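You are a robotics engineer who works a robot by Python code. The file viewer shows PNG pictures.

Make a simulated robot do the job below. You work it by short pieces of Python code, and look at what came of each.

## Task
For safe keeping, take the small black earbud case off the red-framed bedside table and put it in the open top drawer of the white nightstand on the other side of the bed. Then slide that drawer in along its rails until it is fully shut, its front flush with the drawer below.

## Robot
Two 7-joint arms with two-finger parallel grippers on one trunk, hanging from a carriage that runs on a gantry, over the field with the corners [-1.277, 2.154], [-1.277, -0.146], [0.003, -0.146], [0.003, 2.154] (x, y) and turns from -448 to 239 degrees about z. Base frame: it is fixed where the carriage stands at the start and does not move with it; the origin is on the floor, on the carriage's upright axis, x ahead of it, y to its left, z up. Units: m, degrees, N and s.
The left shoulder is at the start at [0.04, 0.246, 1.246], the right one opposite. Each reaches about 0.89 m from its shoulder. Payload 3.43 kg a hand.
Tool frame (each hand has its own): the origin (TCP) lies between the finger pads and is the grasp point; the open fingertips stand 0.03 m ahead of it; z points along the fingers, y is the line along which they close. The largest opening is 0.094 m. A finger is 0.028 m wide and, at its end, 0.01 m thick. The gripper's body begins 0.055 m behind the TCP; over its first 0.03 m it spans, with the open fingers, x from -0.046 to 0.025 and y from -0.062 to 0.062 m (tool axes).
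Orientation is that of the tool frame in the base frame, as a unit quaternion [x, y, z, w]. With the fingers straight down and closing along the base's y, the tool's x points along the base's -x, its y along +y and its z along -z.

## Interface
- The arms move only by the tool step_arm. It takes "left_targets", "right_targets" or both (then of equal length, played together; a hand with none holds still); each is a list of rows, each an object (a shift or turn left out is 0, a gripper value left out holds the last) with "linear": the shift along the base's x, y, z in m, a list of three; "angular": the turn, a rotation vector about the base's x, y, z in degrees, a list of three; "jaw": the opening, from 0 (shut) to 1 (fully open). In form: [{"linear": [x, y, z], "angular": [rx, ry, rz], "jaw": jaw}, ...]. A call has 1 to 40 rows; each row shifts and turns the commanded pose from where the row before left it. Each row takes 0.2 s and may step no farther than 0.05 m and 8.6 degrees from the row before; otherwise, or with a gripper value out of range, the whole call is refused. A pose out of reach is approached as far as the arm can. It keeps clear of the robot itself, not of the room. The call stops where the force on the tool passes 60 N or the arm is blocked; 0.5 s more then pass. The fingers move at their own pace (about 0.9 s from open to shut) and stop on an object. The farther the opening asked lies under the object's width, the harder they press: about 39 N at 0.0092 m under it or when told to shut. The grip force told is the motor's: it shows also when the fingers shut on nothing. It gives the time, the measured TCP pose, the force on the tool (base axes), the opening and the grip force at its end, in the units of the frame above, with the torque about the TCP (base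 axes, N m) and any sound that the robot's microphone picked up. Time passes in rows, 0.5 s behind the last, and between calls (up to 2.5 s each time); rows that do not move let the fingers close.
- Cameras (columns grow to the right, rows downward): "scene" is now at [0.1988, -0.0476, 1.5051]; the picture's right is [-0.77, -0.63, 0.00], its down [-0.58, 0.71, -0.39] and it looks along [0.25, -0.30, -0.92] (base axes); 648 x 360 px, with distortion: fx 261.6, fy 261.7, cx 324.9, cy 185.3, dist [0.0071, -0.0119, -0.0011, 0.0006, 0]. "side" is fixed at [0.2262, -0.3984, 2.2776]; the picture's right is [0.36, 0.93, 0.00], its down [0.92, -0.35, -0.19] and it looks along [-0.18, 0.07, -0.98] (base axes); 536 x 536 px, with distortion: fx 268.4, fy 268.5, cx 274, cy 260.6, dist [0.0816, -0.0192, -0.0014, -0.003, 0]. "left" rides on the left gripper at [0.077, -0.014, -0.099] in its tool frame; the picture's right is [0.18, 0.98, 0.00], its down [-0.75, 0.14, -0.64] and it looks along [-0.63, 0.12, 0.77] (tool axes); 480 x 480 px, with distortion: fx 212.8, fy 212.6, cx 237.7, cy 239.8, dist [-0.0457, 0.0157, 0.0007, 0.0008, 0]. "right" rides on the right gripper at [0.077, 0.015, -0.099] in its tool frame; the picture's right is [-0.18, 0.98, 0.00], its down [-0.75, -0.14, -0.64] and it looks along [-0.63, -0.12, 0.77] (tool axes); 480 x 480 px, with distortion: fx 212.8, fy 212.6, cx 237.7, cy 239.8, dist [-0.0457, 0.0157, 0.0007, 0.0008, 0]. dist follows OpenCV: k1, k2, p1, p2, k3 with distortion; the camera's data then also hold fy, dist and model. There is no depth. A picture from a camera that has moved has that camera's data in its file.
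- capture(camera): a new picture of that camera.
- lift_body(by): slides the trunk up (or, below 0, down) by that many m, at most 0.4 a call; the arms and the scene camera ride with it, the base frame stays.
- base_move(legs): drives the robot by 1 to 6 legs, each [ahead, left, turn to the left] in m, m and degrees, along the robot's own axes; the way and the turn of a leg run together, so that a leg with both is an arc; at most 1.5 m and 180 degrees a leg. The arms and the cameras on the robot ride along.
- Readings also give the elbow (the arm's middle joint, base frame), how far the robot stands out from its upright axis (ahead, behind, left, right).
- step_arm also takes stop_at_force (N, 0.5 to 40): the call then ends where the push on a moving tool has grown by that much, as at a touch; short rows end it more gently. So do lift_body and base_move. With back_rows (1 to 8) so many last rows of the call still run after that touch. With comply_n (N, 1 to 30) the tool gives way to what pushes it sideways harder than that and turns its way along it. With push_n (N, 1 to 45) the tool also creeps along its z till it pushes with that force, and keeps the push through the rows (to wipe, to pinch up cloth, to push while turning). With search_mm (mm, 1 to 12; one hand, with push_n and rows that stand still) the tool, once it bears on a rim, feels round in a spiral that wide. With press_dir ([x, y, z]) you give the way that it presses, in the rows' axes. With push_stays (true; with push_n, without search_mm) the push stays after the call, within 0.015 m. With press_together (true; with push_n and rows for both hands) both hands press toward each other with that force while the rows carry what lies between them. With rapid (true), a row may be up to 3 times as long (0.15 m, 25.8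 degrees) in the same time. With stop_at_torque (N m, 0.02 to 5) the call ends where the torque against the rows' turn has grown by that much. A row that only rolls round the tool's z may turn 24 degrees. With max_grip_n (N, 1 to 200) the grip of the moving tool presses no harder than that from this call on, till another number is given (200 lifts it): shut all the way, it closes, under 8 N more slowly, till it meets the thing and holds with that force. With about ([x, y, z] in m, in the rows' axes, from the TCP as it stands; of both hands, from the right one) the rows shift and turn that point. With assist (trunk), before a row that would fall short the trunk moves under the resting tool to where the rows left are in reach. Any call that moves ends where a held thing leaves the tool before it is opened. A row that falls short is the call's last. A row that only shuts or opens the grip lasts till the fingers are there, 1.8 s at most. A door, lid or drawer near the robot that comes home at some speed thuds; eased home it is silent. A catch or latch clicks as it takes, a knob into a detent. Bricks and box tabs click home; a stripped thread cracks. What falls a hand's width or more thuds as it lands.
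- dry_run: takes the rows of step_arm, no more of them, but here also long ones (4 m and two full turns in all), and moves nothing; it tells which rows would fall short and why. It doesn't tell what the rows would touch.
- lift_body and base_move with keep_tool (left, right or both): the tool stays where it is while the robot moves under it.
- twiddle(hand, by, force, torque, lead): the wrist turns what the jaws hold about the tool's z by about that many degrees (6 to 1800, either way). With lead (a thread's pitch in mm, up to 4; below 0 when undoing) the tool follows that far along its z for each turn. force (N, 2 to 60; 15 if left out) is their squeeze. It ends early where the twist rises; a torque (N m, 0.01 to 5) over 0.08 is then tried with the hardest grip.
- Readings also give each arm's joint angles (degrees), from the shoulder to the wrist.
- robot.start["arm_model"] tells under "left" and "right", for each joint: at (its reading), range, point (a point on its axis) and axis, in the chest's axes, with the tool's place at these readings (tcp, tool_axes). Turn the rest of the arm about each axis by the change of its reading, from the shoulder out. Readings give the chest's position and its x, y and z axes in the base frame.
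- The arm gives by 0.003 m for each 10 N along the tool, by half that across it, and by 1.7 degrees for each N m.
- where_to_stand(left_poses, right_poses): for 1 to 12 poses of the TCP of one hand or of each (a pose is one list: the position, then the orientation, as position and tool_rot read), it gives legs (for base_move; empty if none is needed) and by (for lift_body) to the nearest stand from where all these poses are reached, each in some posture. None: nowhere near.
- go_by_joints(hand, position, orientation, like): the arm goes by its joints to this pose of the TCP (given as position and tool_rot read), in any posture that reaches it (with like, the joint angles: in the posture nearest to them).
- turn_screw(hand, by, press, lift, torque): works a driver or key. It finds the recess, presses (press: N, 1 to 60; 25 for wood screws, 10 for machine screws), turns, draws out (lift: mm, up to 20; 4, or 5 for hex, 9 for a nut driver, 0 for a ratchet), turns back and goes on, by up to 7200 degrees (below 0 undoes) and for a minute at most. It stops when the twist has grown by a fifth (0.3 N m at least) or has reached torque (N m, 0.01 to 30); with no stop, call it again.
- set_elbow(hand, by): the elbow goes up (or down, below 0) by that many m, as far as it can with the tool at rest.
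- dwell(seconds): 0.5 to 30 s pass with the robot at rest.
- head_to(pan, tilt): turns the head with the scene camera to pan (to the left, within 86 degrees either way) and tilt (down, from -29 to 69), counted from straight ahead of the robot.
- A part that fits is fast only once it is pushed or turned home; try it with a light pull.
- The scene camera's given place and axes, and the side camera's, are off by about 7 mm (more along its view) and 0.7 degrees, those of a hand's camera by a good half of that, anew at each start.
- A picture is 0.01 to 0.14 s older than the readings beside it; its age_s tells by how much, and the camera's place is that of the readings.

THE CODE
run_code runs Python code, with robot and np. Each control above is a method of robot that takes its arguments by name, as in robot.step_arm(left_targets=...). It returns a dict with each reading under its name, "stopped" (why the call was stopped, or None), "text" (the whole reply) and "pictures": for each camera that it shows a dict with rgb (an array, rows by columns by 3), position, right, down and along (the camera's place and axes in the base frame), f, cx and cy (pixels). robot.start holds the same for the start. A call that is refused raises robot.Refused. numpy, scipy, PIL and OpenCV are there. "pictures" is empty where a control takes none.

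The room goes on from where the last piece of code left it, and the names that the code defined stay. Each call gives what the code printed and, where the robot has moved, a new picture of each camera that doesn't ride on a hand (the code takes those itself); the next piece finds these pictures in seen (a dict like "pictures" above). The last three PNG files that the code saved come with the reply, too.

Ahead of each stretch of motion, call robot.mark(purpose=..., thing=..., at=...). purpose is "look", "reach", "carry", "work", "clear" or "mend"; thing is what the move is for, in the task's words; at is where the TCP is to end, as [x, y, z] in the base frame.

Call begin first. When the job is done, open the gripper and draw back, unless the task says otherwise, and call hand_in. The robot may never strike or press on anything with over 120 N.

Request:
begin()

```text
The code runs in /workdir/runs/start0.
time: 0.0
left_position: [0.3919, -0.0162, 0.8528]
left_tool_rot: [0.0, 1.0, 0.0, 0.0]
left_ft_force: [-0.2, 0.0, -0.1]
left_wrist_torque: [-0.01, 0.0, 0.0]
left_width: 0.0942
left_grip_force: 0.1
left_joint angles: [10.3, -5.4, -38.4, 103.4, 5.3, -114.8, 33.8]
left_elbow: [0.1219, 0.1949, 0.92]
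right_position: [0.319, -0.3356, 0.8701]
right_tool_rot: [0.0, 1.0, -0.001, 0.0]
right_ft_force: [-0.8, -0.6, -0.2]
right_wrist_torque: [-0.01, 0.02, 0.01]
right_width: 0.0938
right_grip_force: 0.1
right_joint angles: [52.3, 72.3, -69.9, 127.3, -83.6, -18.4, 142.0]
right_elbow: [0.1492, -0.5574, 1.1749]
trunk travel left (down, up): [-0.479, 0.302]
robot x, y, heading: [0.0005, 0.0029, -0.1]
stands out: [0.445, 0.094, 0.31, 0.634]
chest position: [-0.0005, 0.0001, 1.2459]
chest axes: [[1.0, 0.0, 0.0], [0.0, 1.0, 0.0], [0.0, 0.0, 1.0]]
head pan, tilt: [-50.8, 66.9]
at 0 s; pictures: scene, side
```

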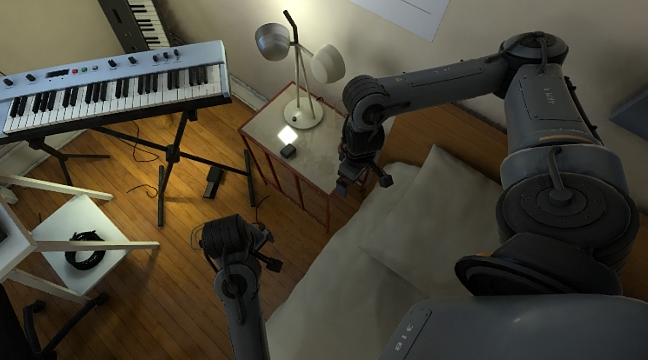

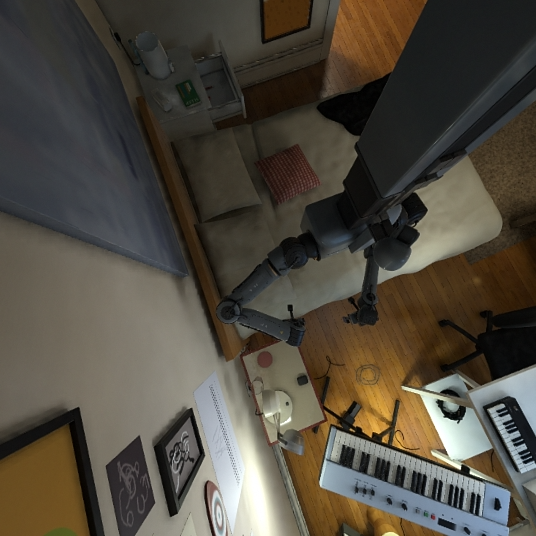

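```python
import cv2, json
from PIL import Image
print(robot.start.keys())
P=robot.start['pictures']
for k,v in P.items():
    print(k,{a:(b if a!='rgb' else b.shape) for a,b in v.items()})
print(robot.start['arm_model'])
def crop(p,box,s,name):
    im=Image.fromarray(np.asarray(p['rgb']).astype(np.uint8)).crop(box)
    im=im.resize((im.width*s,im.height*s),Image.BICUBIC); im.save(name)
crop(P['scene'],(220,60,420,250),5,'a.png')
crop(P['side'],(220,310,350,470),6,'b.png')
crop(P['side'],(110,10,290,170),6,'c.png')
```

```text
dict_keys(['stopped', 'text', 'time', 'left_position', 'left_tool_rot', 'left_ft_force', 'left_wrist_torque', 'left_width', 'left_grip_force', 'left_joint angles', 'left_elbow', 'right_position', 'right_tool_rot', 'right_ft_force', 'right_wrist_torque', 'right_width', 'right_grip_force', 'right_joint angles', 'right_elbow', 'trunk travel left (down, up)', 'robot x, y, heading', 'stands out', 'chest position', 'chest axes', 'head pan, tilt', 'pictures', 'arm_model'])
scene {'position': array([ 0.1988, -0.0476,  1.5051]), 'right': array([-0.7747, -0.6323,  0.    ]), 'down': array([-0.5818,  0.7128, -0.3917]), 'along': array([ 0.2477, -0.3034, -0.9201]), 'f': 261.6, 'cx': 324.9, 'cy': 185.3, 'fy': 261.7, 'dist': array([ 0.0071, -0.0119, -0.0011,  0.0006,  0.    ]), 'model': 'radial', 'age_s': 0.084, 'rgb': (360, 648, 3)}
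right {'position': array([ 0.2427, -0.3211,  0.9693]), 'right': array([ 0.1834,  0.9831, -0.0018]), 'down': array([ 0.7542, -0.1395,  0.6417]), 'along': array([ 0.6306, -0.119 , -0.7669]), 'f': 212.8, 'cx': 237.7, 'cy': 239.8, 'fy': 212.6, 'dist': array([-0.0457,  0.0157,  0.0007,  0.0008,  0.    ]), 'model': 'radial', 'age_s': 0.074, 'rgb': (480, 480, 3)}
left {'position': array([ 0.3127, -0.0309,  0.952 ]), 'right': array([-1.848e-01,  9.828e-01,  5.000e-04]), 'down': array([0.7543, 0.1415, 0.6411]), 'along': array([ 0.63  ,  0.1189, -0.7674]), 'f': 212.8, 'cx': 237.7, 'cy': 239.8, 'fy': 212.6, 'dist': array([-0.0457,  0.0157,  0.0007,  0.0008,  0.    ]), 'model': 'radial', 'age_s': 0.081, 'rgb': (480, 480, 3)}
side {'position': array([ 0.2262, -0.3984,  2.2776]), 'right': array([0.3586, 0.9335, 0.    ]), 'down': array([ 0.9165, -0.3521, -0.19  ]), 'along': array([-0.1774,  0.0681, -0.9818]), 'f': 268.4, 'cx': 274.0, 'cy': 260.6, 'fy': 268.5, 'dist': array([ 0.0816, -0.0192, -0.0014, -0.003 ,  0.    ]), 'model': 'radial', 'age_s': 0.089, 'rgb': (536, 536, 3)}
{'left': {'at': [10.29, -5.37, -38.4, 103.37, 5.31, -114.85, 33.83], 'range': [[-66.0, 170.0], [-23.0, 147.0], [-147.0, 147.0], [2.0, 144.0], [-84.0, 84.0], [-115.0, 115.0], [-172.0, 172.0]], 'point': [[0.04, 0.1732, 0.0], [0.04, 0.2462, 0.0], [0.0581, 0.2367, -0.0995], [0.1241, 0.1952, -0.3257], [0.3328, 0.0237, -0.2357], [0.3917, -0.0158, -0.2028], [0.3917, -0.0158, -0.2578]], 'axis': [[0.0, -1.0, 0.0], [0.9839, 0.0, 0.1787], [-0.1779, 0.0935, 0.9796], [-0.6242, -0.7803, -0.0389], [-0.349, 0.234, 0.9074], [-0.5569, -0.8306, 0.0], [0.0001, 0.0, 1.0]], 'slides': [False, False, False, False, False, False, False], 'tcp': [0.3917, -0.0158, -0.3928], 'tool_axes': [[-1.0, 0.0001, 0.0001], [0.0001, 1.0, 0.0], [-0.0001,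 0.0, -1.0]]}, 'right': {'at': [52.31, 72.28, -69.87, 127.29, -83.65, -18.35, 142.02], 'range': [[-66.0, 170.0], [-23.0, 147.0], [-147.0, 147.0], [2.0, 144.0], [-84.0, 84.0], [-115.0, 115.0], [-172.0, 172.0]], 'point': [[0.04, -0.1732, 0.0], [0.04, -0.2462, 0.0], [0.0645, -0.343, -0.0189], [0.1503, -0.56, -0.0716], [0.3391, -0.3505, -0.1114], [0.3197, -0.3354, -0.1856], [0.3197, -0.3355, -0.2406]], 'axis': [[0.0, -1.0, 0.0], [-0.6114, 0.0, -0.7913], [0.2409, -0.9525, -0.1861], [0.3147, -0.1048, 0.9434], [0.7479, -0.5846, -0.3144], [0.6157, 0.788, -0.0006], [0.0, -0.0008, -1.0]], 'slides': [False, False, False, False, False, False, False], 'tcp': [0.3197, -0.3356, -0.3756], 'tool_axes': [[-1.0, 0.0003, 0.0], [0.0003, 1.0, -0.0008], [0.0, -0.0008, -1.0]]}}
at 0 s; pictures: a.png, b.png, c.png
```

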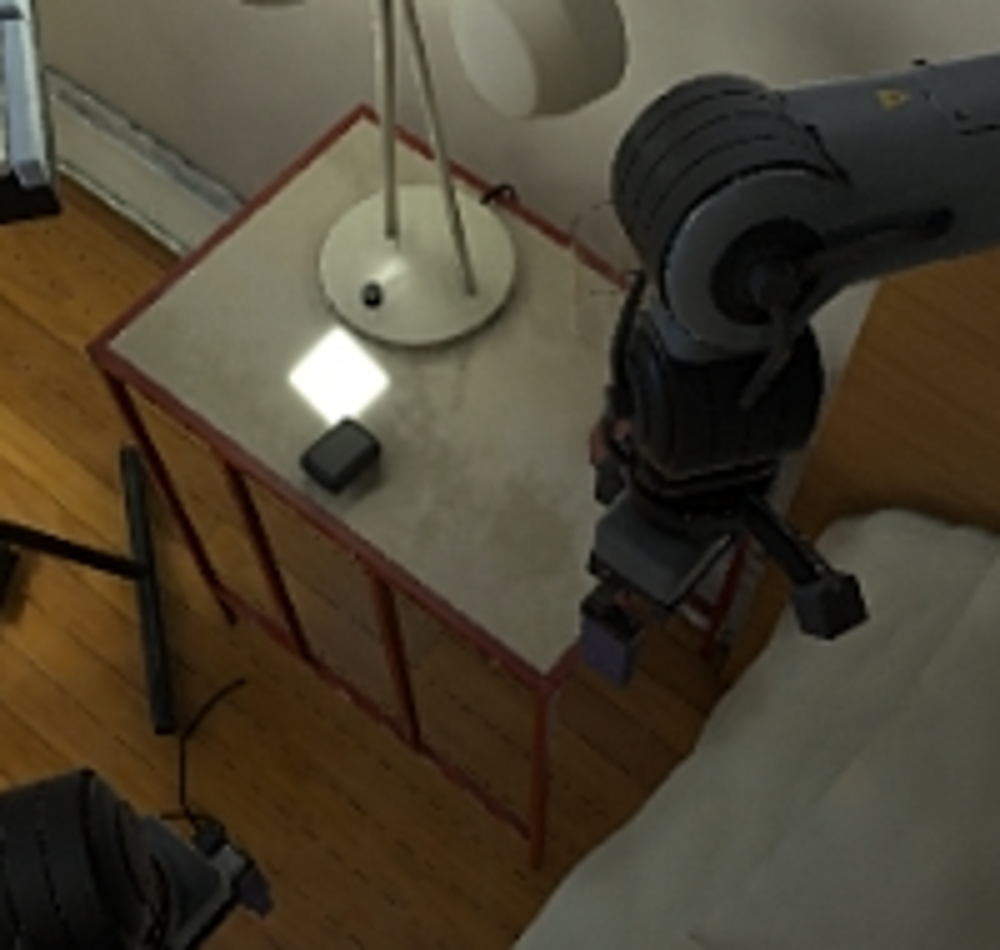

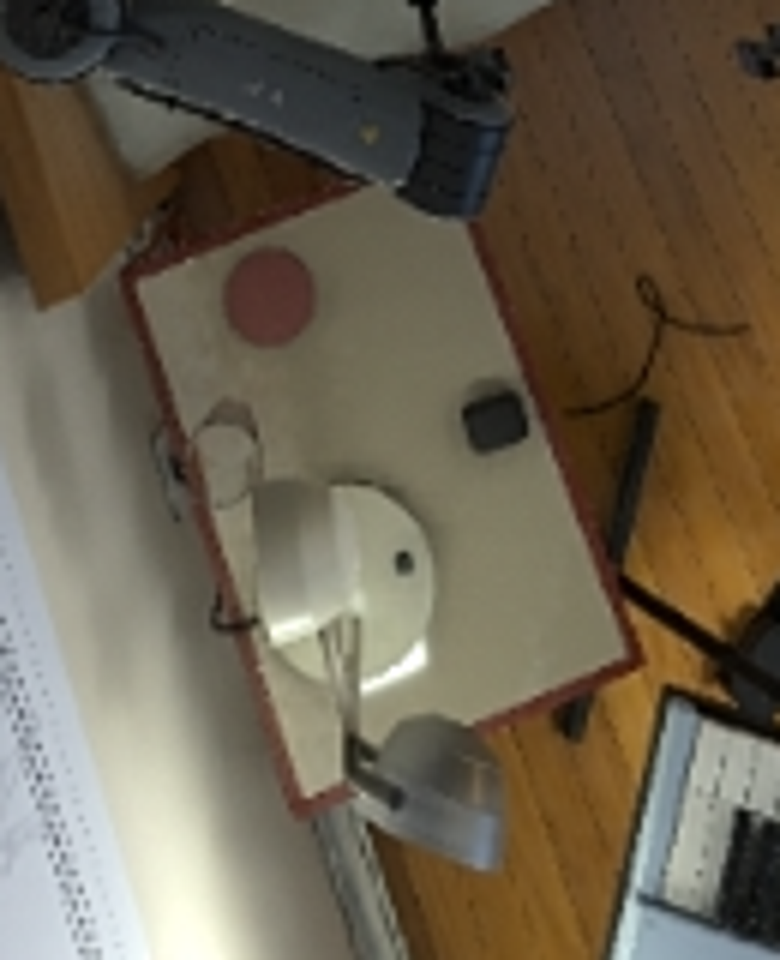

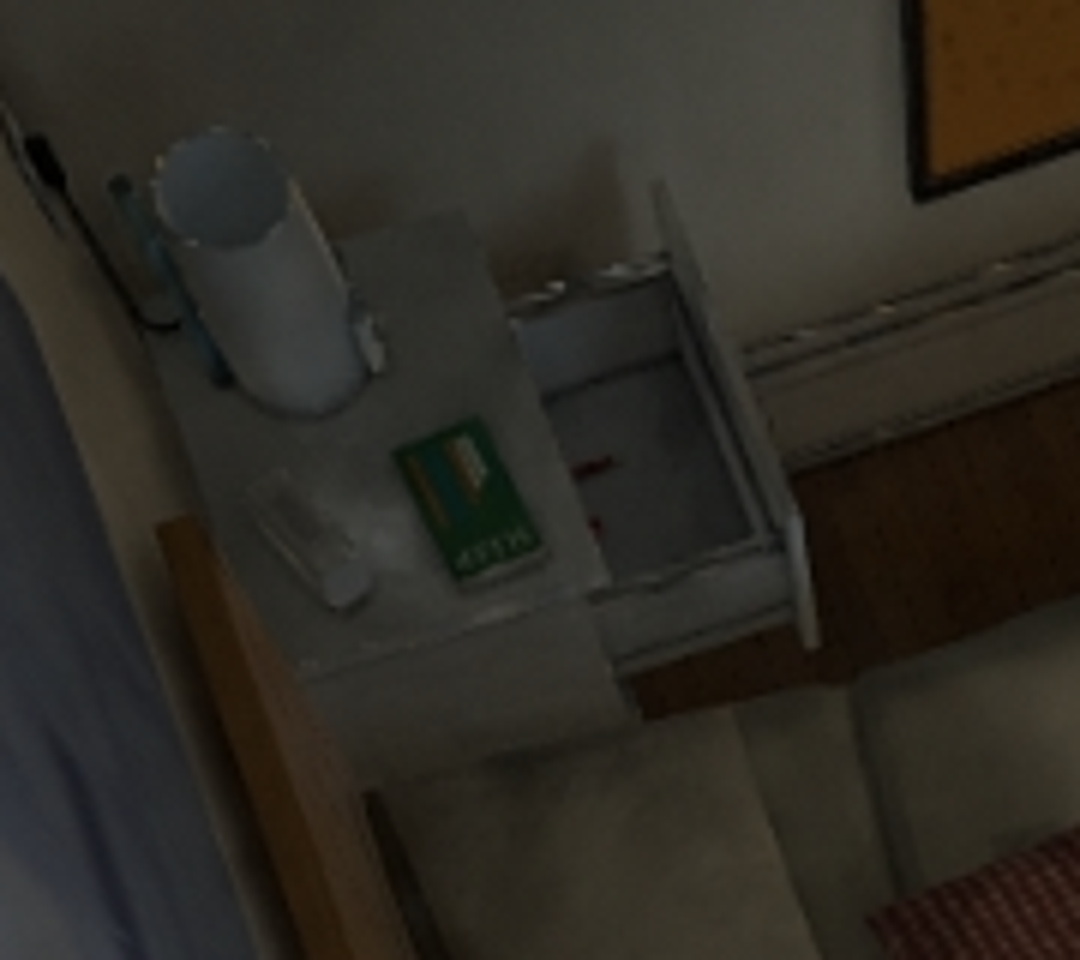

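```python
from scipy.spatial.transform import Rotation as Rot
np.set_printoptions(precision=4,suppress=True)
def KD(p): return np.array([[p['f'],0,p['cx']],[0,p.get('fy',p['f']),p['cy']],[0,0,1.]]),np.array(p['dist'],float)
def RM(p): return np.array([p['right'],p['down'],p['along']],float).T
def ray(p,u,v):
    K,D=KD(p)
    x=cv2.undistortPointsIter(np.array([[[u,v]]],float),K,D,None,None,(3,100,1e-10))[0,0]
    d=RM(p)@np.array([x[0],x[1],1]); return np.array(p['position'],float),d/np.linalg.norm(d)
def onz(p,u,v,z):
    o,d=ray(p,u,v); return o+d*(z-o[2])/d[2]
def onax(p,u,v,ax,z):
    o,d=ray(p,u,v); return o+d*(z-o[ax])/d[ax]
def tri(*obs):
    A=np.zeros((3,3));b=np.zeros(3);rs=[ray(*o) for o in obs]
    for o,d in rs:
        M=np.eye(3)-np.outer(d,d);A+=M;b+=M@o
    x=np.linalg.solve(A,b)
    return x,[round(float(np.linalg.norm(np.cross(x-o,d))),4) for o,d in rs]
def proj(p,X):
    K,D=KD(p); X=np.atleast_2d(np.array(X,float))
    c=(X-np.array(p['position']))@RM(p)
    return cv2.projectPoints(c,np.zeros(3),np.zeros(3),K,D)[0][:,0]
def c2(box,s,x,y): return (box[0]+(x+.5)/s-.5,box[1]+(y+.5)/s-.5)
S=P['scene'];D_=P['side']
sa=lambda x,y:(S,*c2((220,60),5,x,y)); sb=lambda x,y:(D_,*c2((220,310),6,x,y))
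print('case',tri(sa(341,450),sb(495,422)))
print('corner far front',tri(sa(92,350),sb(641,662)))
print('corner far back',tri(sa(363,105),sb(297,815)))
print('lamp btn',tri(sa(372,292),sb(404,562)))
Image.fromarray(P['right']['rgb']).resize((960,960),Image.BICUBIC).save('a.png')
Image.fromarray(P['left']['rgb']).resize((960,960),Image.BICUBIC).save('b.png')
```

```text
case (array([ 0.6462, -0.3765,  0.6009]), [0.0093, 0.0093])
corner far front (array([ 0.8916, -0.3254,  0.5733]), [0.0082, 0.0082])
corner far back (array([ 0.8951, -0.6742,  0.5712]), [0.0095, 0.0095])
lamp btn (array([ 0.7252, -0.5027,  0.6079]), [0.0092, 0.0092])
at 0 s; pictures: a.png, b.png
```

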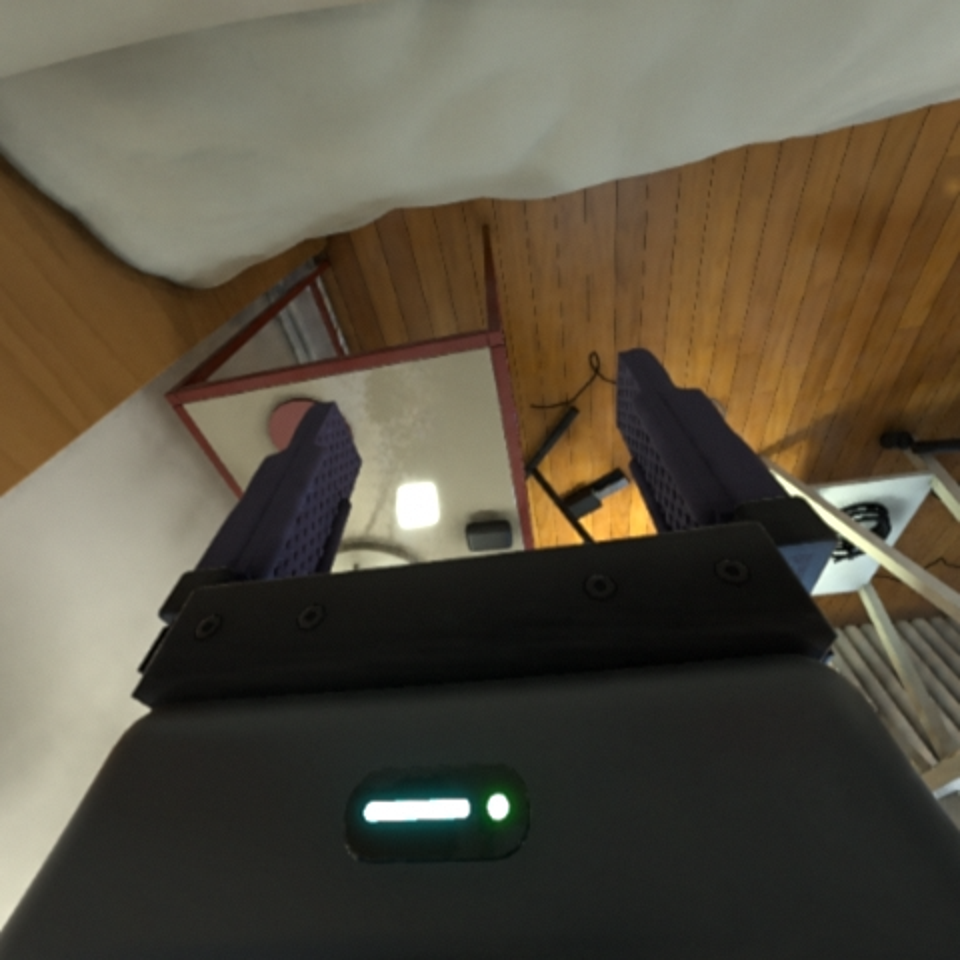

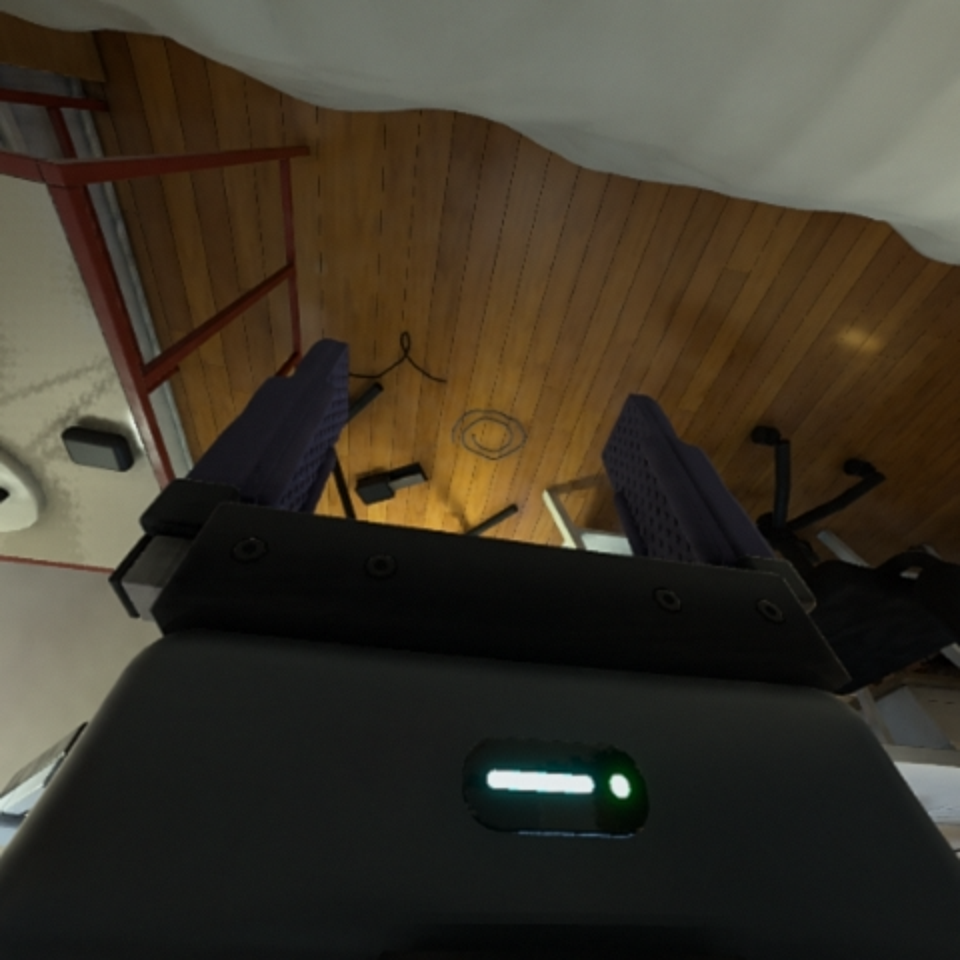

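```python
def enh(p,box,s,g=0.6):
    a=np.asarray(p['rgb']).astype(float)/255
    im=Image.fromarray((a**g*255).astype(np.uint8)).crop(box)
    return im.resize((im.width*s,im.height*s),Image.BICUBIC)
from PIL import ImageDraw
def grid(p,box,s,g=0.6,step=10):
    im=enh(p,box,s,g); d=ImageDraw.Draw(im)
    for u in range((box[0]//step+1)*step,box[2],step):
        x=(u-box[0]+.5)*s; d.line([(x,0),(x,8)],fill=(255,255,0)); d.text((x+2,8),str(u),fill=(255,255,0))
    for v in range((box[1]//step+1)*step,box[3],step):
        y=(v-box[1]+.5)*s; d.line([(0,y),(8,y)],fill=(255,255,0)); d.text((10,y-4),str(v),fill=(255,255,0))
    return im
ims=[grid(S,(268,131,308,171),12),grid(D_,(282,360,322,400),12),grid(P['right'],(225,247,265,287),12),grid(P['left'],(25,200,73,248),10)]
W=Image.new('RGB',(960,960))
for i,im in enumerate(ims): W.paste(im,(i%2*480,i//2*480))
W.save('a.png')
R_=P['right'];L_=P['left']
print(tri(sa(341,452),sb(495,422),(R_,244.3,267.2),(L_,48.5,224)))
print(tri((R_,244.3,267.2),(L_,48.5,224)))
print('near front corner',tri(sa(545,685),(R_,250.5,167.5),(L_,32,82)))
print('near back corner',tri(sb(125,275),(R_,84,197.5)))
```

```text
(array([ 0.646 , -0.3789,  0.5923]), [0.0123, 0.0061, 0.001, 0.0063])
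(array([ 0.6392, -0.3786,  0.5958]), [0.0027, 0.0027])
near front corner (array([ 0.3957, -0.3255,  0.5755]), [0.0128, 0.0004, 0.013])
near back corner (array([ 0.3874, -0.6727,  0.5845]), [0.0018, 0.0018])
at 0 s; pictures: a.png
```

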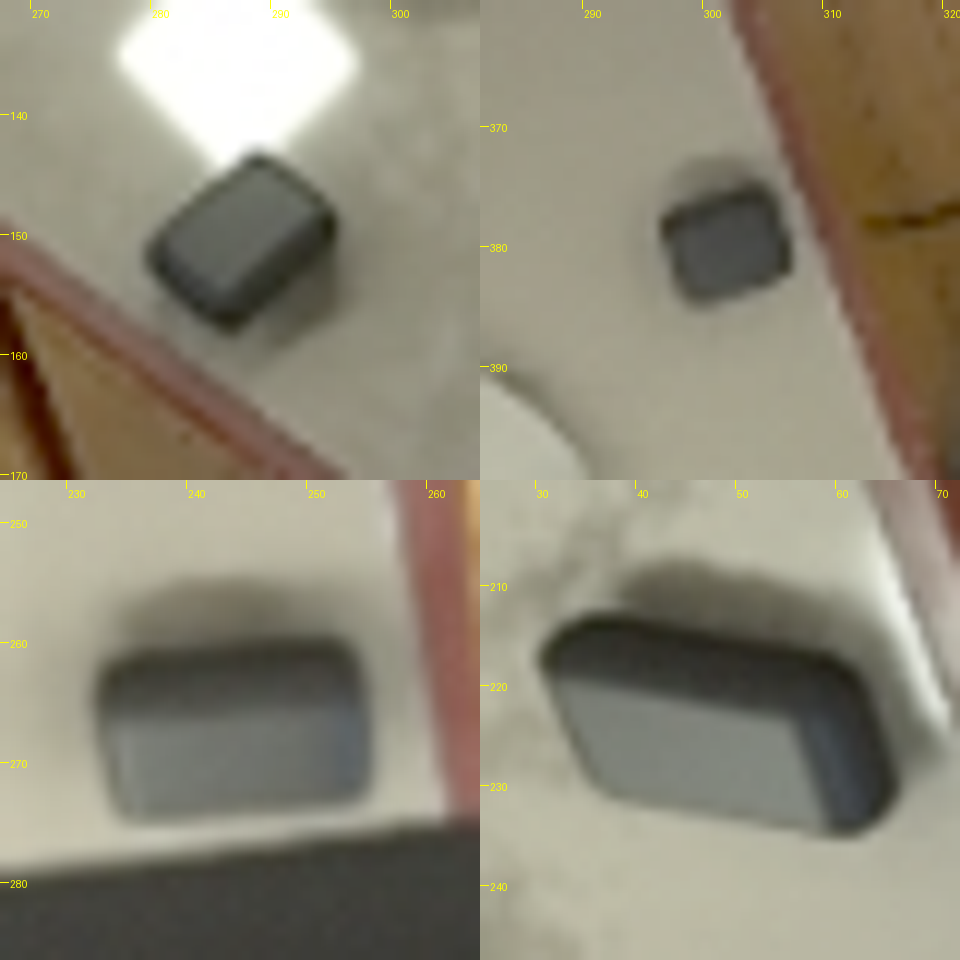

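```python
sc=lambda x,y:(D_,*c2((110,10),6,x,y))
for z in (0.5,0.55,0.6,0.65,0.7):
    print(z,'top near back',onz(*sc(300,680),z),'near front',onz(*sc(610,590),z),'far front',onz(*sc(462,208),z),'drawer front',onz(*sc(795,515),z-.02),onz(*sc(660,180),z-.02))
for z in (0.595,0.605):
    print([onz(R_,*uv,z) for uv in [(234,266.5),(254,265),(255,273),(235,275)]])
    print([onz(L_,*uv,z) for uv in [(32,219),(56,223.3),(59,234),(36,231)]])
grid(D_,(100,0,360,180),4,0.5,20).save('a.png')
enh(D_,(0,0,536,536),2,0.7).save('b.png')
print('lamp shade',tri((S,328,64),(D_,270.5,403)), tri((S,272,42),(D_,292,443)))
# grasp orientations
def Rdown(yaw): return Rot.from_euler('z',yaw,degrees=True)*Rot.from_quat([0,1,0,0])
for yaw in (0,90,-90):
    print(yaw, robot.where_to_stand(right_poses=[[0.642,-0.378,0.615,*Rdown(yaw).as_quat()]])['text'])
```

```text
0.5 top near back [-1.3329 -0.681   0.5   ] near front [-1.323  -0.2942  0.5   ] far front [-1.878  -0.2916  0.5   ] drawer front [-1.3583 -0.0434  0.48  ] [-1.8566 -0.0412  0.48  ]
0.55 top near back [-1.2891 -0.6731  0.55  ] near front [-1.2794 -0.2972  0.55  ] far front [-1.8188 -0.2946  0.55  ] drawer front [-1.3142 -0.0533  0.53  ] [-1.7986 -0.0512  0.53  ]
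0.6 top near back [-1.2452 -0.6651  0.6   ] near front [-1.2358 -0.3001  0.6   ] far front [-1.7596 -0.2976  0.6   ] drawer front [-1.2701 -0.0632  0.58  ] [-1.7407 -0.0611  0.58  ]
0.65 top near back [-1.2014 -0.6572  0.65  ] near front [-1.1923 -0.303   0.65  ] far front [-1.7004 -0.3006  0.65  ] drawer front [-1.2261 -0.0731  0.63  ] [-1.6828 -0.071   0.63  ]
0.7 top near back [-1.1575 -0.6492  0.7   ] near front [-1.1487 -0.3059  0.7   ] far front [-1.6412 -0.3036  0.7   ] drawer front [-1.182  -0.0829  0.68  ] [-1.6248 -0.081   0.68  ]
[array([ 0.6366, -0.4049,  0.595 ]), array([ 0.6404, -0.3537,  0.595 ]), array([ 0.6713, -0.3552,  0.595 ]), array([ 0.6695, -0.4087,  0.595 ])]
[array([ 0.6289, -0.4069,  0.595 ]), array([ 0.6315, -0.3603,  0.595 ]), array([ 0.6615, -0.3641,  0.595 ]), array([ 0.6618, -0.412 ,  0.595 ])]
[array([ 0.6261, -0.4027,  0.605 ]), array([ 0.6298, -0.3528,  0.605 ]), array([ 0.6598, -0.3543,  0.605 ]), array([ 0.6581, -0.4064,  0.605 ])]
[array([ 0.62  , -0.3964,  0.605 ]), array([ 0.6226, -0.3511,  0.605 ]), array([ 0.6517, -0.3548,  0.605 ]), array([ 0.652 , -0.4013,  0.605 ])]
lamp shade (array([ 0.5996, -0.5564,  0.9186]), [0.0021, 0.0021]) (array([ 0.7865, -0.5183,  0.9217]), [0.0089, 0.0089])
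0 legs: [[0.0, 0.0, 15.0]]
by: -0.4
90 legs: [[0.0, 0.0, 15.0]]
by: -0.4
-90 legs: [[0.0, 0.0, 15.0]]
by: -0.4
at 0 s; pictures: scene, side, a.png, b.png
```

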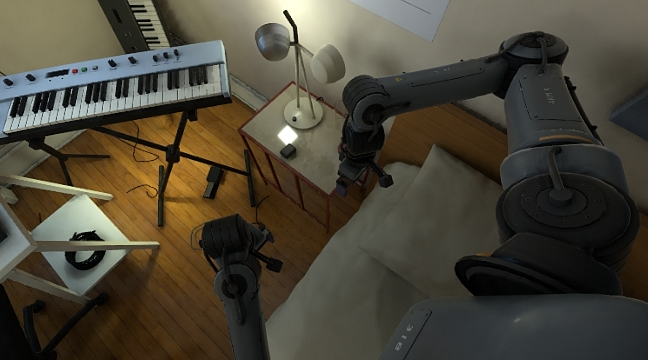

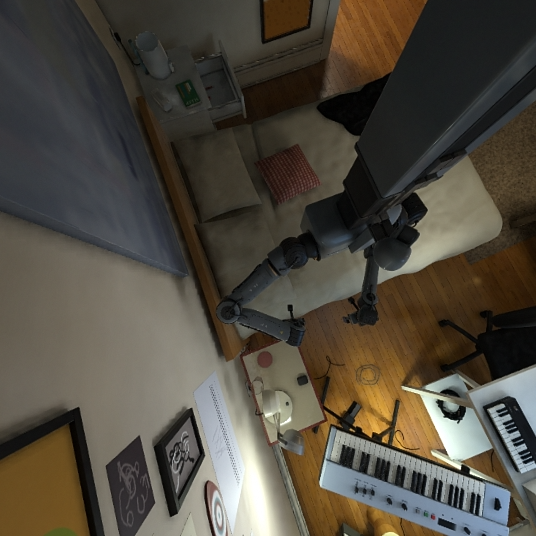

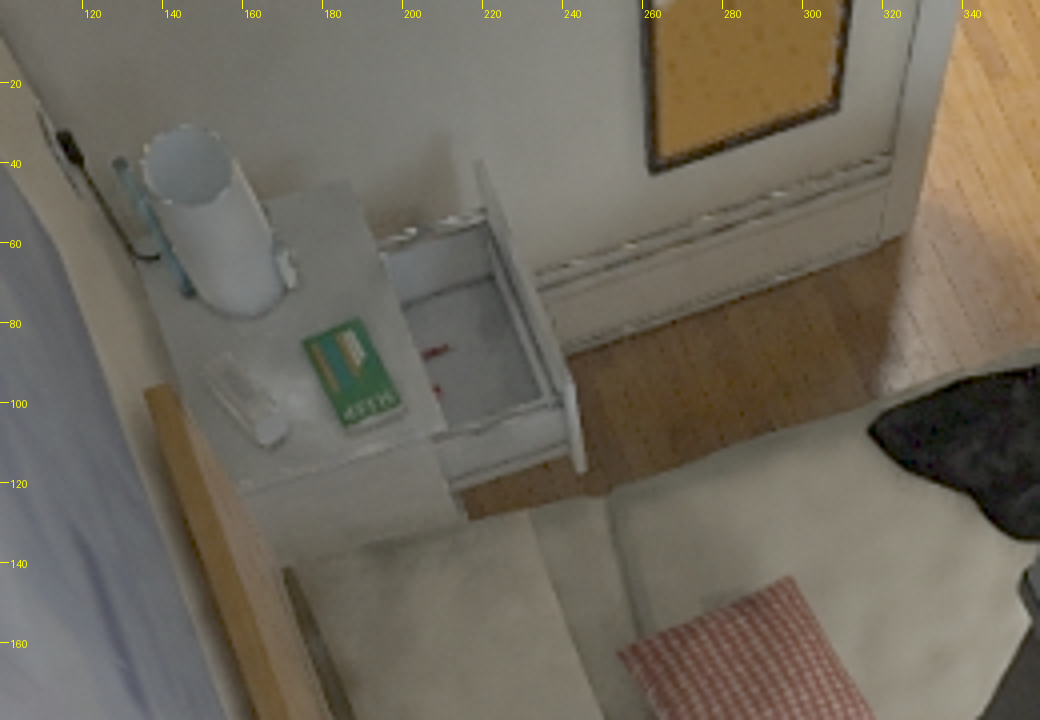

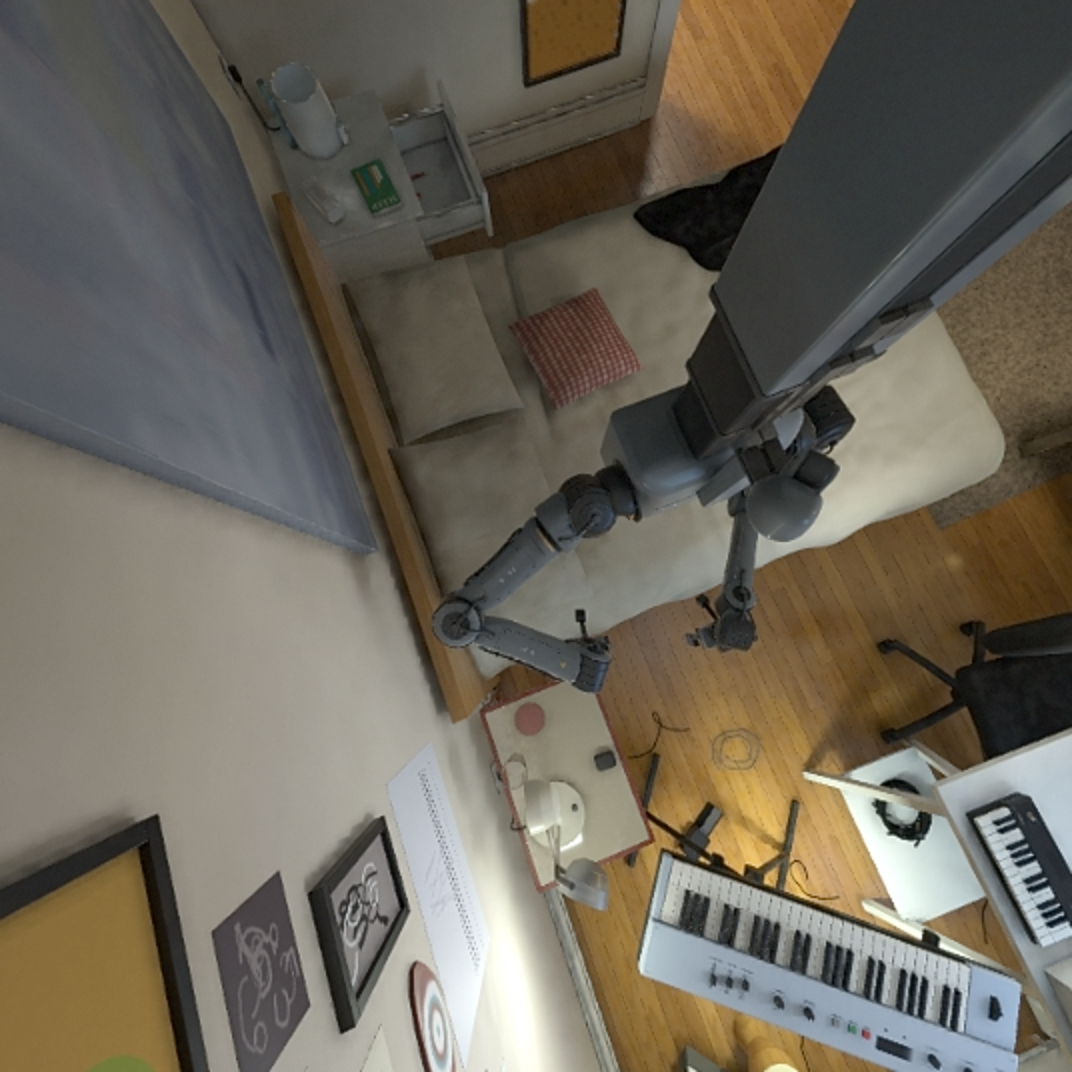

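```python
print('far wall foot',onz(D_,242,88,0),onz(D_,320,60,0))
enh(S,(324,0,648,200),3,0.6).save('a.png')
for z in (0.8,0.85,0.9,0.95,1.0): print(z,'headboard',onz(D_,226,360,z),onz(D_,233,358,z),onz(D_,136,97,z),onz(D_,142,96,z), onz(S,500,131,z))
print('pillow corner',tri((S,435,145),(D_,219,300)))
AM=robot.start['arm_model']
def fk(side,q):
    m=AM[side]; pts=np.array(m['point']+[m['tcp']],float); ax=np.array(m['axis'],float); T=np.array(m['tool_axes'],float)
    for i in range(7):
        r=Rot.from_rotvec(ax[i]/np.linalg.norm(ax[i])*np.radians(q[i]-m['at'][i]))
        pts[i+1:]=r.apply(pts[i+1:]-pts[i])+pts[i]
        if i<6: ax[i+1:]=r.apply(ax[i+1:])
        T=r.apply(T)
    return pts,T.T
p,_=fk('right',AM['right']['at']); print(np.linalg.norm(p[3]-p[1]),np.linalg.norm(p[5]-p[3]),np.linalg.norm(p[7]-p[5]))
print(robot.dry_run(right_targets=[{'linear':[0.31,-0.04,0.06]}]))
print(robot.dry_run(right_targets=[{'linear':[0.323,-0.04,0.06]},{'linear':[0,0,-0.09]}])['text'])
print(robot.dry_run(right_targets=[{'linear':[0.323,-0.04,0.06],'angular':[0,0,-90]},{'linear':[0,0,-0.09]}])['text'])
```

```text
far wall foot [-1.8542  0.0776  0.    ] [-1.8635  0.8846  0.    ]
0.8 headboard [ 0.3592 -0.7147  0.8   ] [ 0.3633 -0.6781  0.8   ] [-1.2776 -0.7114  0.8   ] [-1.2727 -0.6761  0.8   ] [ 0.0732 -0.781   0.8   ]
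0.85 headboard [ 0.3547 -0.704   0.85  ] [ 0.3586 -0.6686  0.85  ] [-1.2267 -0.7008  0.85  ] [-1.222  -0.6667  0.85  ] [ 0.0821 -0.729   0.85  ]
0.9 headboard [ 0.3502 -0.6933  0.9   ] [ 0.354  -0.6591  0.9   ] [-1.1758 -0.6902  0.9   ] [-1.1713 -0.6573  0.9   ] [ 0.091 -0.677  0.9  ]
0.95 headboard [ 0.3457 -0.6826  0.95  ] [ 0.3494 -0.6497  0.95  ] [-1.1249 -0.6796  0.95  ] [-1.1206 -0.6479  0.95  ] [ 0.0999 -0.625   0.95  ]
1.0 headboard [ 0.3412 -0.6719  1.    ] [ 0.3447 -0.6402  1.    ] [-1.0741 -0.669   1.    ] [-1.0698 -0.6385  1.    ] [ 0.1088 -0.573   1.    ]
pillow corner (array([ 0.1323, -0.6356,  0.7916]), [0.0789, 0.0789])
0.3402397537031792 0.30354162811713326 0.1900001052631288
{'stopped': None, 'text': 'every row is in reach', 'every row is in reach': '', 'pictures': {}}
every row is in reach
right hand would fall short: row 1, 2 (row 1: joint 5, 7 at its end (1 is at the shoulder); short by 0.159 m and 44.0 degrees; another posture of the arm reaches the last pose; with assist the robot looks for a place from which the rows are in reach)
at 0 s; pictures: scene, side, a.png
```

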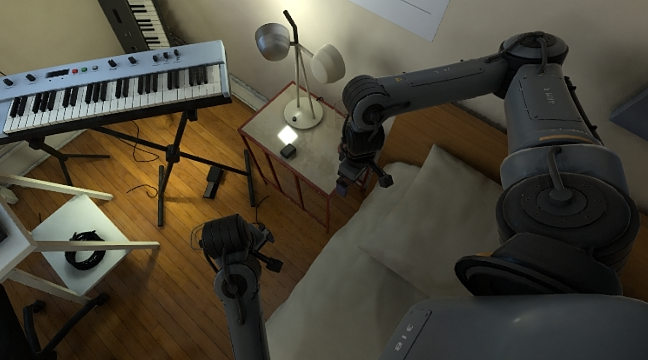

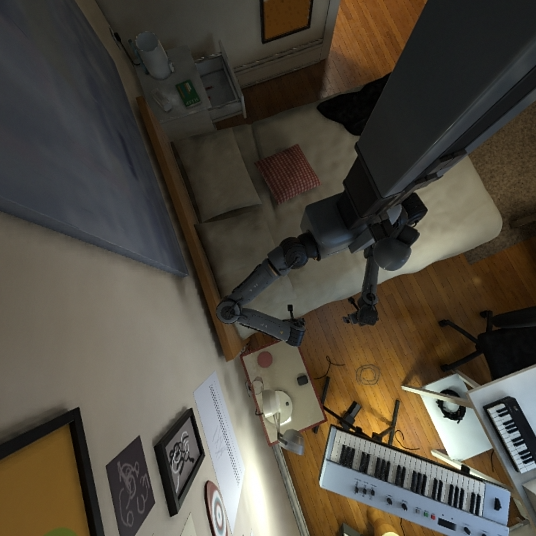

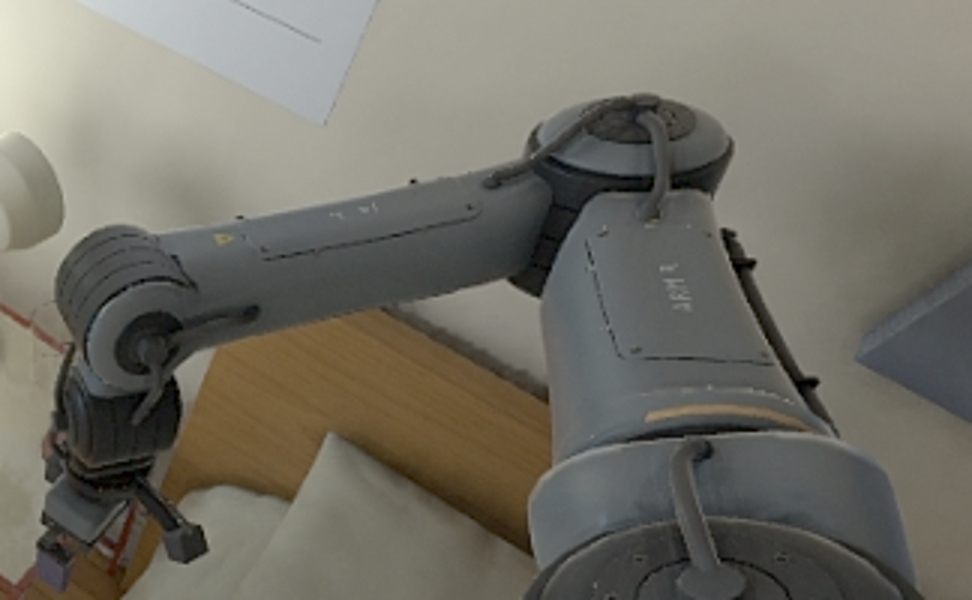

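```python
from scipy.optimize import least_squares
def ik(side,pos,R,chest,head,q0,w=0.0005):
    m=AM[side]; rg=np.array(m['range']); Rh=Rot.from_euler('z',head,degrees=True)
    pc=Rh.inv().apply(np.array(pos)-chest); Rc=Rh.inv()*R
    def f(q):
        p,T=fk(side,q)
        return np.r_[p[7]-pc,0.3*(Rot.from_matrix(T)*Rc.inv()).as_rotvec(),w*np.radians(q-q0)]
    s=least_squares(f,np.clip(q0,rg[:,0]+.01,rg[:,1]-.01),bounds=(rg[:,0],rg[:,1]))
    p,_=fk(side,s.x)
    return s.x,np.linalg.norm(s.fun[:6]),Rh.apply(p)+chest
q0=np.array(AM['right']['at'])
for e in (2,10,20,30,40,60):
    q=q0.copy();q[3]=e;q[4]=0;p,_=fk('right',q);print(e,np.linalg.norm(p[5]-p[1]))
def Rt(yaw,tilt): return Rot.from_euler('z',yaw,degrees=True)*Rot.from_euler('y',-tilt,degrees=True)*Rot.from_quat([0,1,0,0])
print(Rt(0,15).apply([0,0,1]))
for tilt in (0,10,15,20):
  for dz in (0.15,0.2,0.25):
    q,e,p=ik('right',[0.642,-0.378,0.615],Rt(0,tilt),np.array([0,0,1.246-dz]),0,q0)
    print(tilt,dz,round(e,4),q.round(0),p[3].round(3))
r=robot.dry_run(right_targets=[{'linear':[0.323,-0.04,0.06]},{'linear':[0,0,-0.09]},{'linear':[0,0,-0.03]},{'linear':[0,0,-0.03]},{'linear':[0,0,-0.03]},{'linear':[0,0,-0.03]}]);print(r['text'])
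```

```text
2 0.701051126976734
10 0.7028493677713805
20 0.7002873177375641
30 0.6924011479661992
40 0.6792510676901962
60 0.6376003249744554
[ 0.2588  0.     -0.9659]
0 0.15 0.0 [  76.   14. -147.   22.  -42.   44.  126.] [ 0.357 -0.309  0.99 ]
0 0.2 0.0 [  83.   19. -134.   31.  -56.   34.  115.] [ 0.363 -0.335  0.985]
0 0.25 0.0 [  86.   23. -118.   32.  -70.   22.  104.] [ 0.361 -0.352  0.957]
10 0.15 0.0 [ 70.  29. -95.  36. -57.  -0.  99.] [ 0.332 -0.383  0.988]
10 0.2 0.0 [ 72.  34. -87.  45. -65.  -7.  99.] [ 0.324 -0.411  0.957]
10 0.25 0.0 [ 75.  37. -83.  51. -71. -10. 101.] [ 0.32  -0.427  0.926]
15 0.15 0.0 [ 67.  35. -88.  47. -54.  -8.  98.] [ 0.311 -0.415  0.98 ]
15 0.2 0.0 [ 69.  39. -83.  54. -60. -12. 100.] [ 0.305 -0.437  0.949]
15 0.25 0.0 [ 72.  42. -80.  60. -67. -14. 103.] [ 0.301 -0.45   0.918]
20 0.15 0.0 [ 64.  40. -85.  55. -48. -13.  98.] [ 0.293 -0.438  0.974]
20 0.2 0.0 [ 66.  43. -81.  62. -55. -16. 101.] [ 0.287 -0.456  0.943]
20 0.25 0.0 [ 69.  46. -77.  67. -62. -18. 103.] [ 0.284 -0.468  0.911]
right hand would fall short: row 5, 6 (row 5: joint 3 at its end (1 is at the shoulder); short by 0.009 m and 0.0 degrees; another posture of the arm reaches the last pose; with assist the robot looks for a place from which the rows are in reach)
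at 0 s; pictures: scene, side
```

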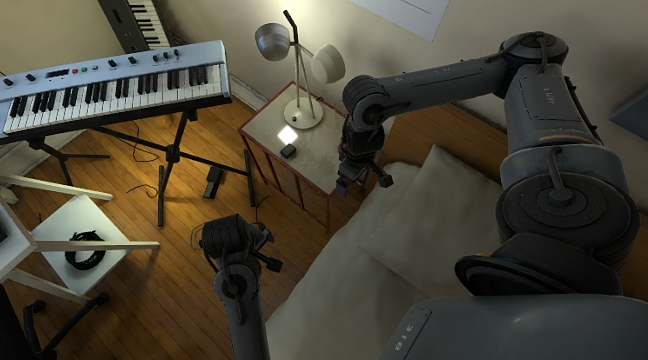

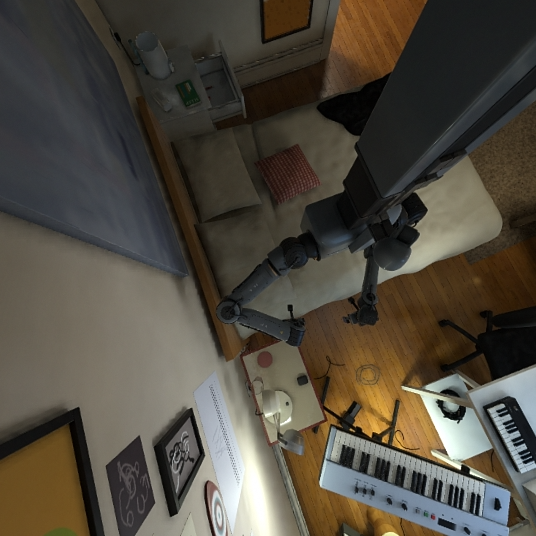

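```python
print('mattress head',onax(S,400,163,1,-0.65),onax(S,434,144,1,-0.62), onax(R_,5,76,1,-0.65))
print('bed corner', tri((R_,100,143),(D_,244,338)))
grid(S,(230,130,530,360),3,0.6,20).save('a.png')
grid(D_,(170,200,400,370),4,0.6,20).save('b.png')
```

```text
mattress head [ 0.2817 -0.65    0.5254] [ 0.213  -0.62    0.7811] [ 0.1902 -0.65    0.5946]
bed corner (array([ 0.3073, -0.6306,  0.5037]), [0.0037, 0.0037])
at 0 s; pictures: a.png, b.png
```

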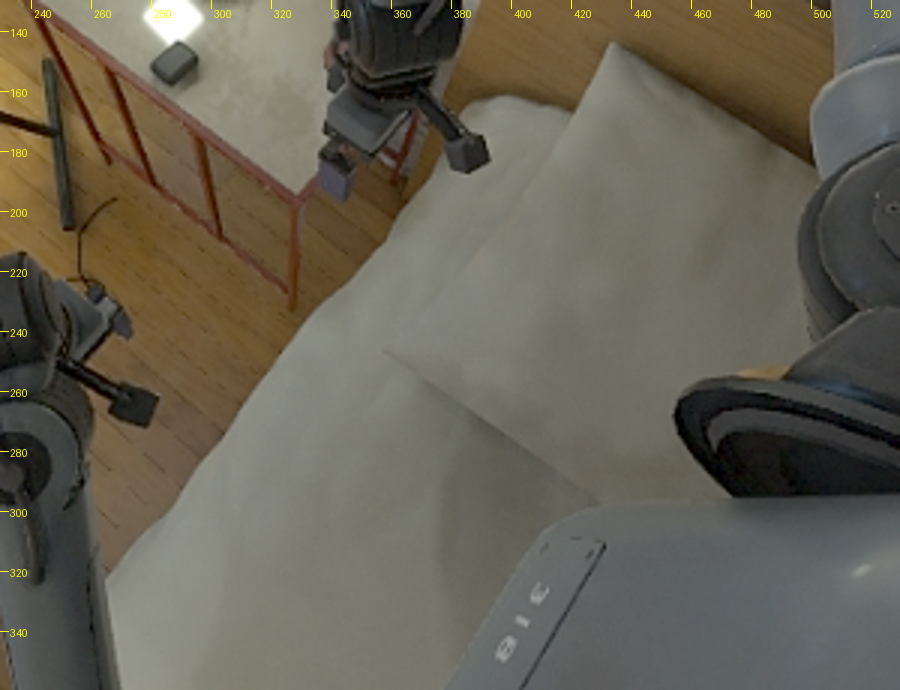

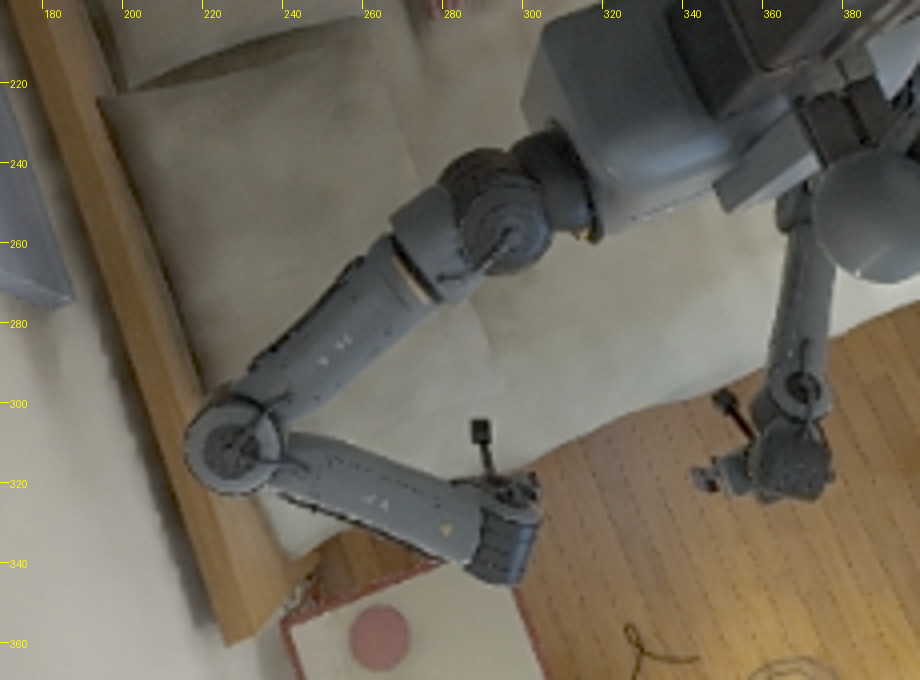

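```python
from scipy.spatial.transform import Slerp
from scipy.interpolate import CubicSpline, PchipInterpolator
last=robot.start
def pose(side='right'): return np.array(last[side+'_position'],float),Rot.from_quat(last[side+'_tool_rot'])
def plan(wps,side='right',v=0.035,w=6.5,jaw=None,start=None,nmin=2):
    """smooth path through waypoints [(pos,rot or None),...] -> rows"""
    p0,r0=start or pose(side)
    ps=[p0];rs=[r0]
    for p,r in wps: ps.append(np.array(p,float)); rs.append(r if r is not None else rs[-1])
    ps=np.array(ps)
    c=[max(np.linalg.norm(ps[i+1]-ps[i])/v,np.degrees((rs[i+1]*rs[i].inv()).magnitude())/w,1e-3) for i in range(len(ps)-1)]
    t=np.r_[0,np.cumsum(c)]
    sp=PchipInterpolator(t,ps) if len(t)>2 else (lambda s:ps[0]+np.outer(s/t[-1],ps[1]-ps[0]))
    sl=Slerp(t,Rot.concatenate(rs))
    n=max(nmin,int(np.ceil(t[-1]))+2)
    while True:
        wt=np.minimum(1,np.minimum(np.arange(n)+1,n-np.arange(n))/2.5); s=np.clip(np.r_[0,np.cumsum(wt)]/wt.sum()*t[-1],0,t[-1])
        pp=sp(s);rr=sl(s)
        rows=[{'linear':(pp[i+1]-pp[i]).tolist(),'angular':(rr[i+1]*rr[i].inv()).as_rotvec(degrees=True).tolist()} for i in range(n)]
        if max(np.linalg.norm(r['linear']) for r in rows)<=0.049 and max(np.linalg.norm(r['angular']) for r in rows)<=8.4: break
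        n+=1
    if jaw is not None:
        for r in rows: r['jaw']=jaw
    return rows
def rec(r,keys=('right',)):
    global last
    last=r
    print('t',r.get('time'),'stopped:',r['stopped'])
    for k,v in r.items():
        if k in('text','pictures','time','stopped'): continue
        if k.startswith('left') and 'left' not in keys and k not in('left_position','left_elbow'): continue
        print('  ',k,v)
    return r
def cap(c): return robot.capture(camera=c)['pictures'][c]
robot.mark(purpose='reach',thing='earbud case',at=[0.642,-0.378,0.612])
rows=plan([([0.62,-0.378,0.92],Rt(0,0))])
print(len(rows),robot.dry_run(right_targets=rows)['text'])
rec(robot.step_arm(right_targets=rows))
H1=cap('right');S1=cap('scene')
enh(H1,(0,0,480,480),2,0.8).save('a.png')
```

```text
11 every row is in reach
t 2.7 stopped: None
   left_position [0.3919, -0.0162, 0.8527]
   left_elbow [0.1237, 0.1953, 0.9184]
   right_position [0.6207, -0.3782, 0.9208]
   right_tool_rot [0.0, 1.0, -0.001, -0.001]
   right_ft_force [0.4, -0.2, 0.4]
   right_wrist_torque [-0.02, -0.02, 0.02]
   right_width 0.0938
   right_grip_force 0.1
   right_joint angles [93.8, 32.6, -114.5, 51.7, -74.1, 16.3, 110.7]
   right_elbow [0.3449, -0.4016, 1.251]
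   right joints allow a turn about the tool's z of [70.0, -300.0]
   trunk travel left (down, up) [-0.479, 0.302]
   robot x, y, heading [0.0005, 0.0029, -0.1]
   stands out [0.671, 0.094, 0.31, 0.481]
   chest position [-0.0, 0.0003, 1.2446]
   chest axes [[1.0, -0.0001, 0.0], [0.0001, 1.0, 0.0], [0.0, 0.0, 1.0]]
   head pan, tilt [-50.8, 66.9]
at 3 s; pictures: scene, side, a.png
```

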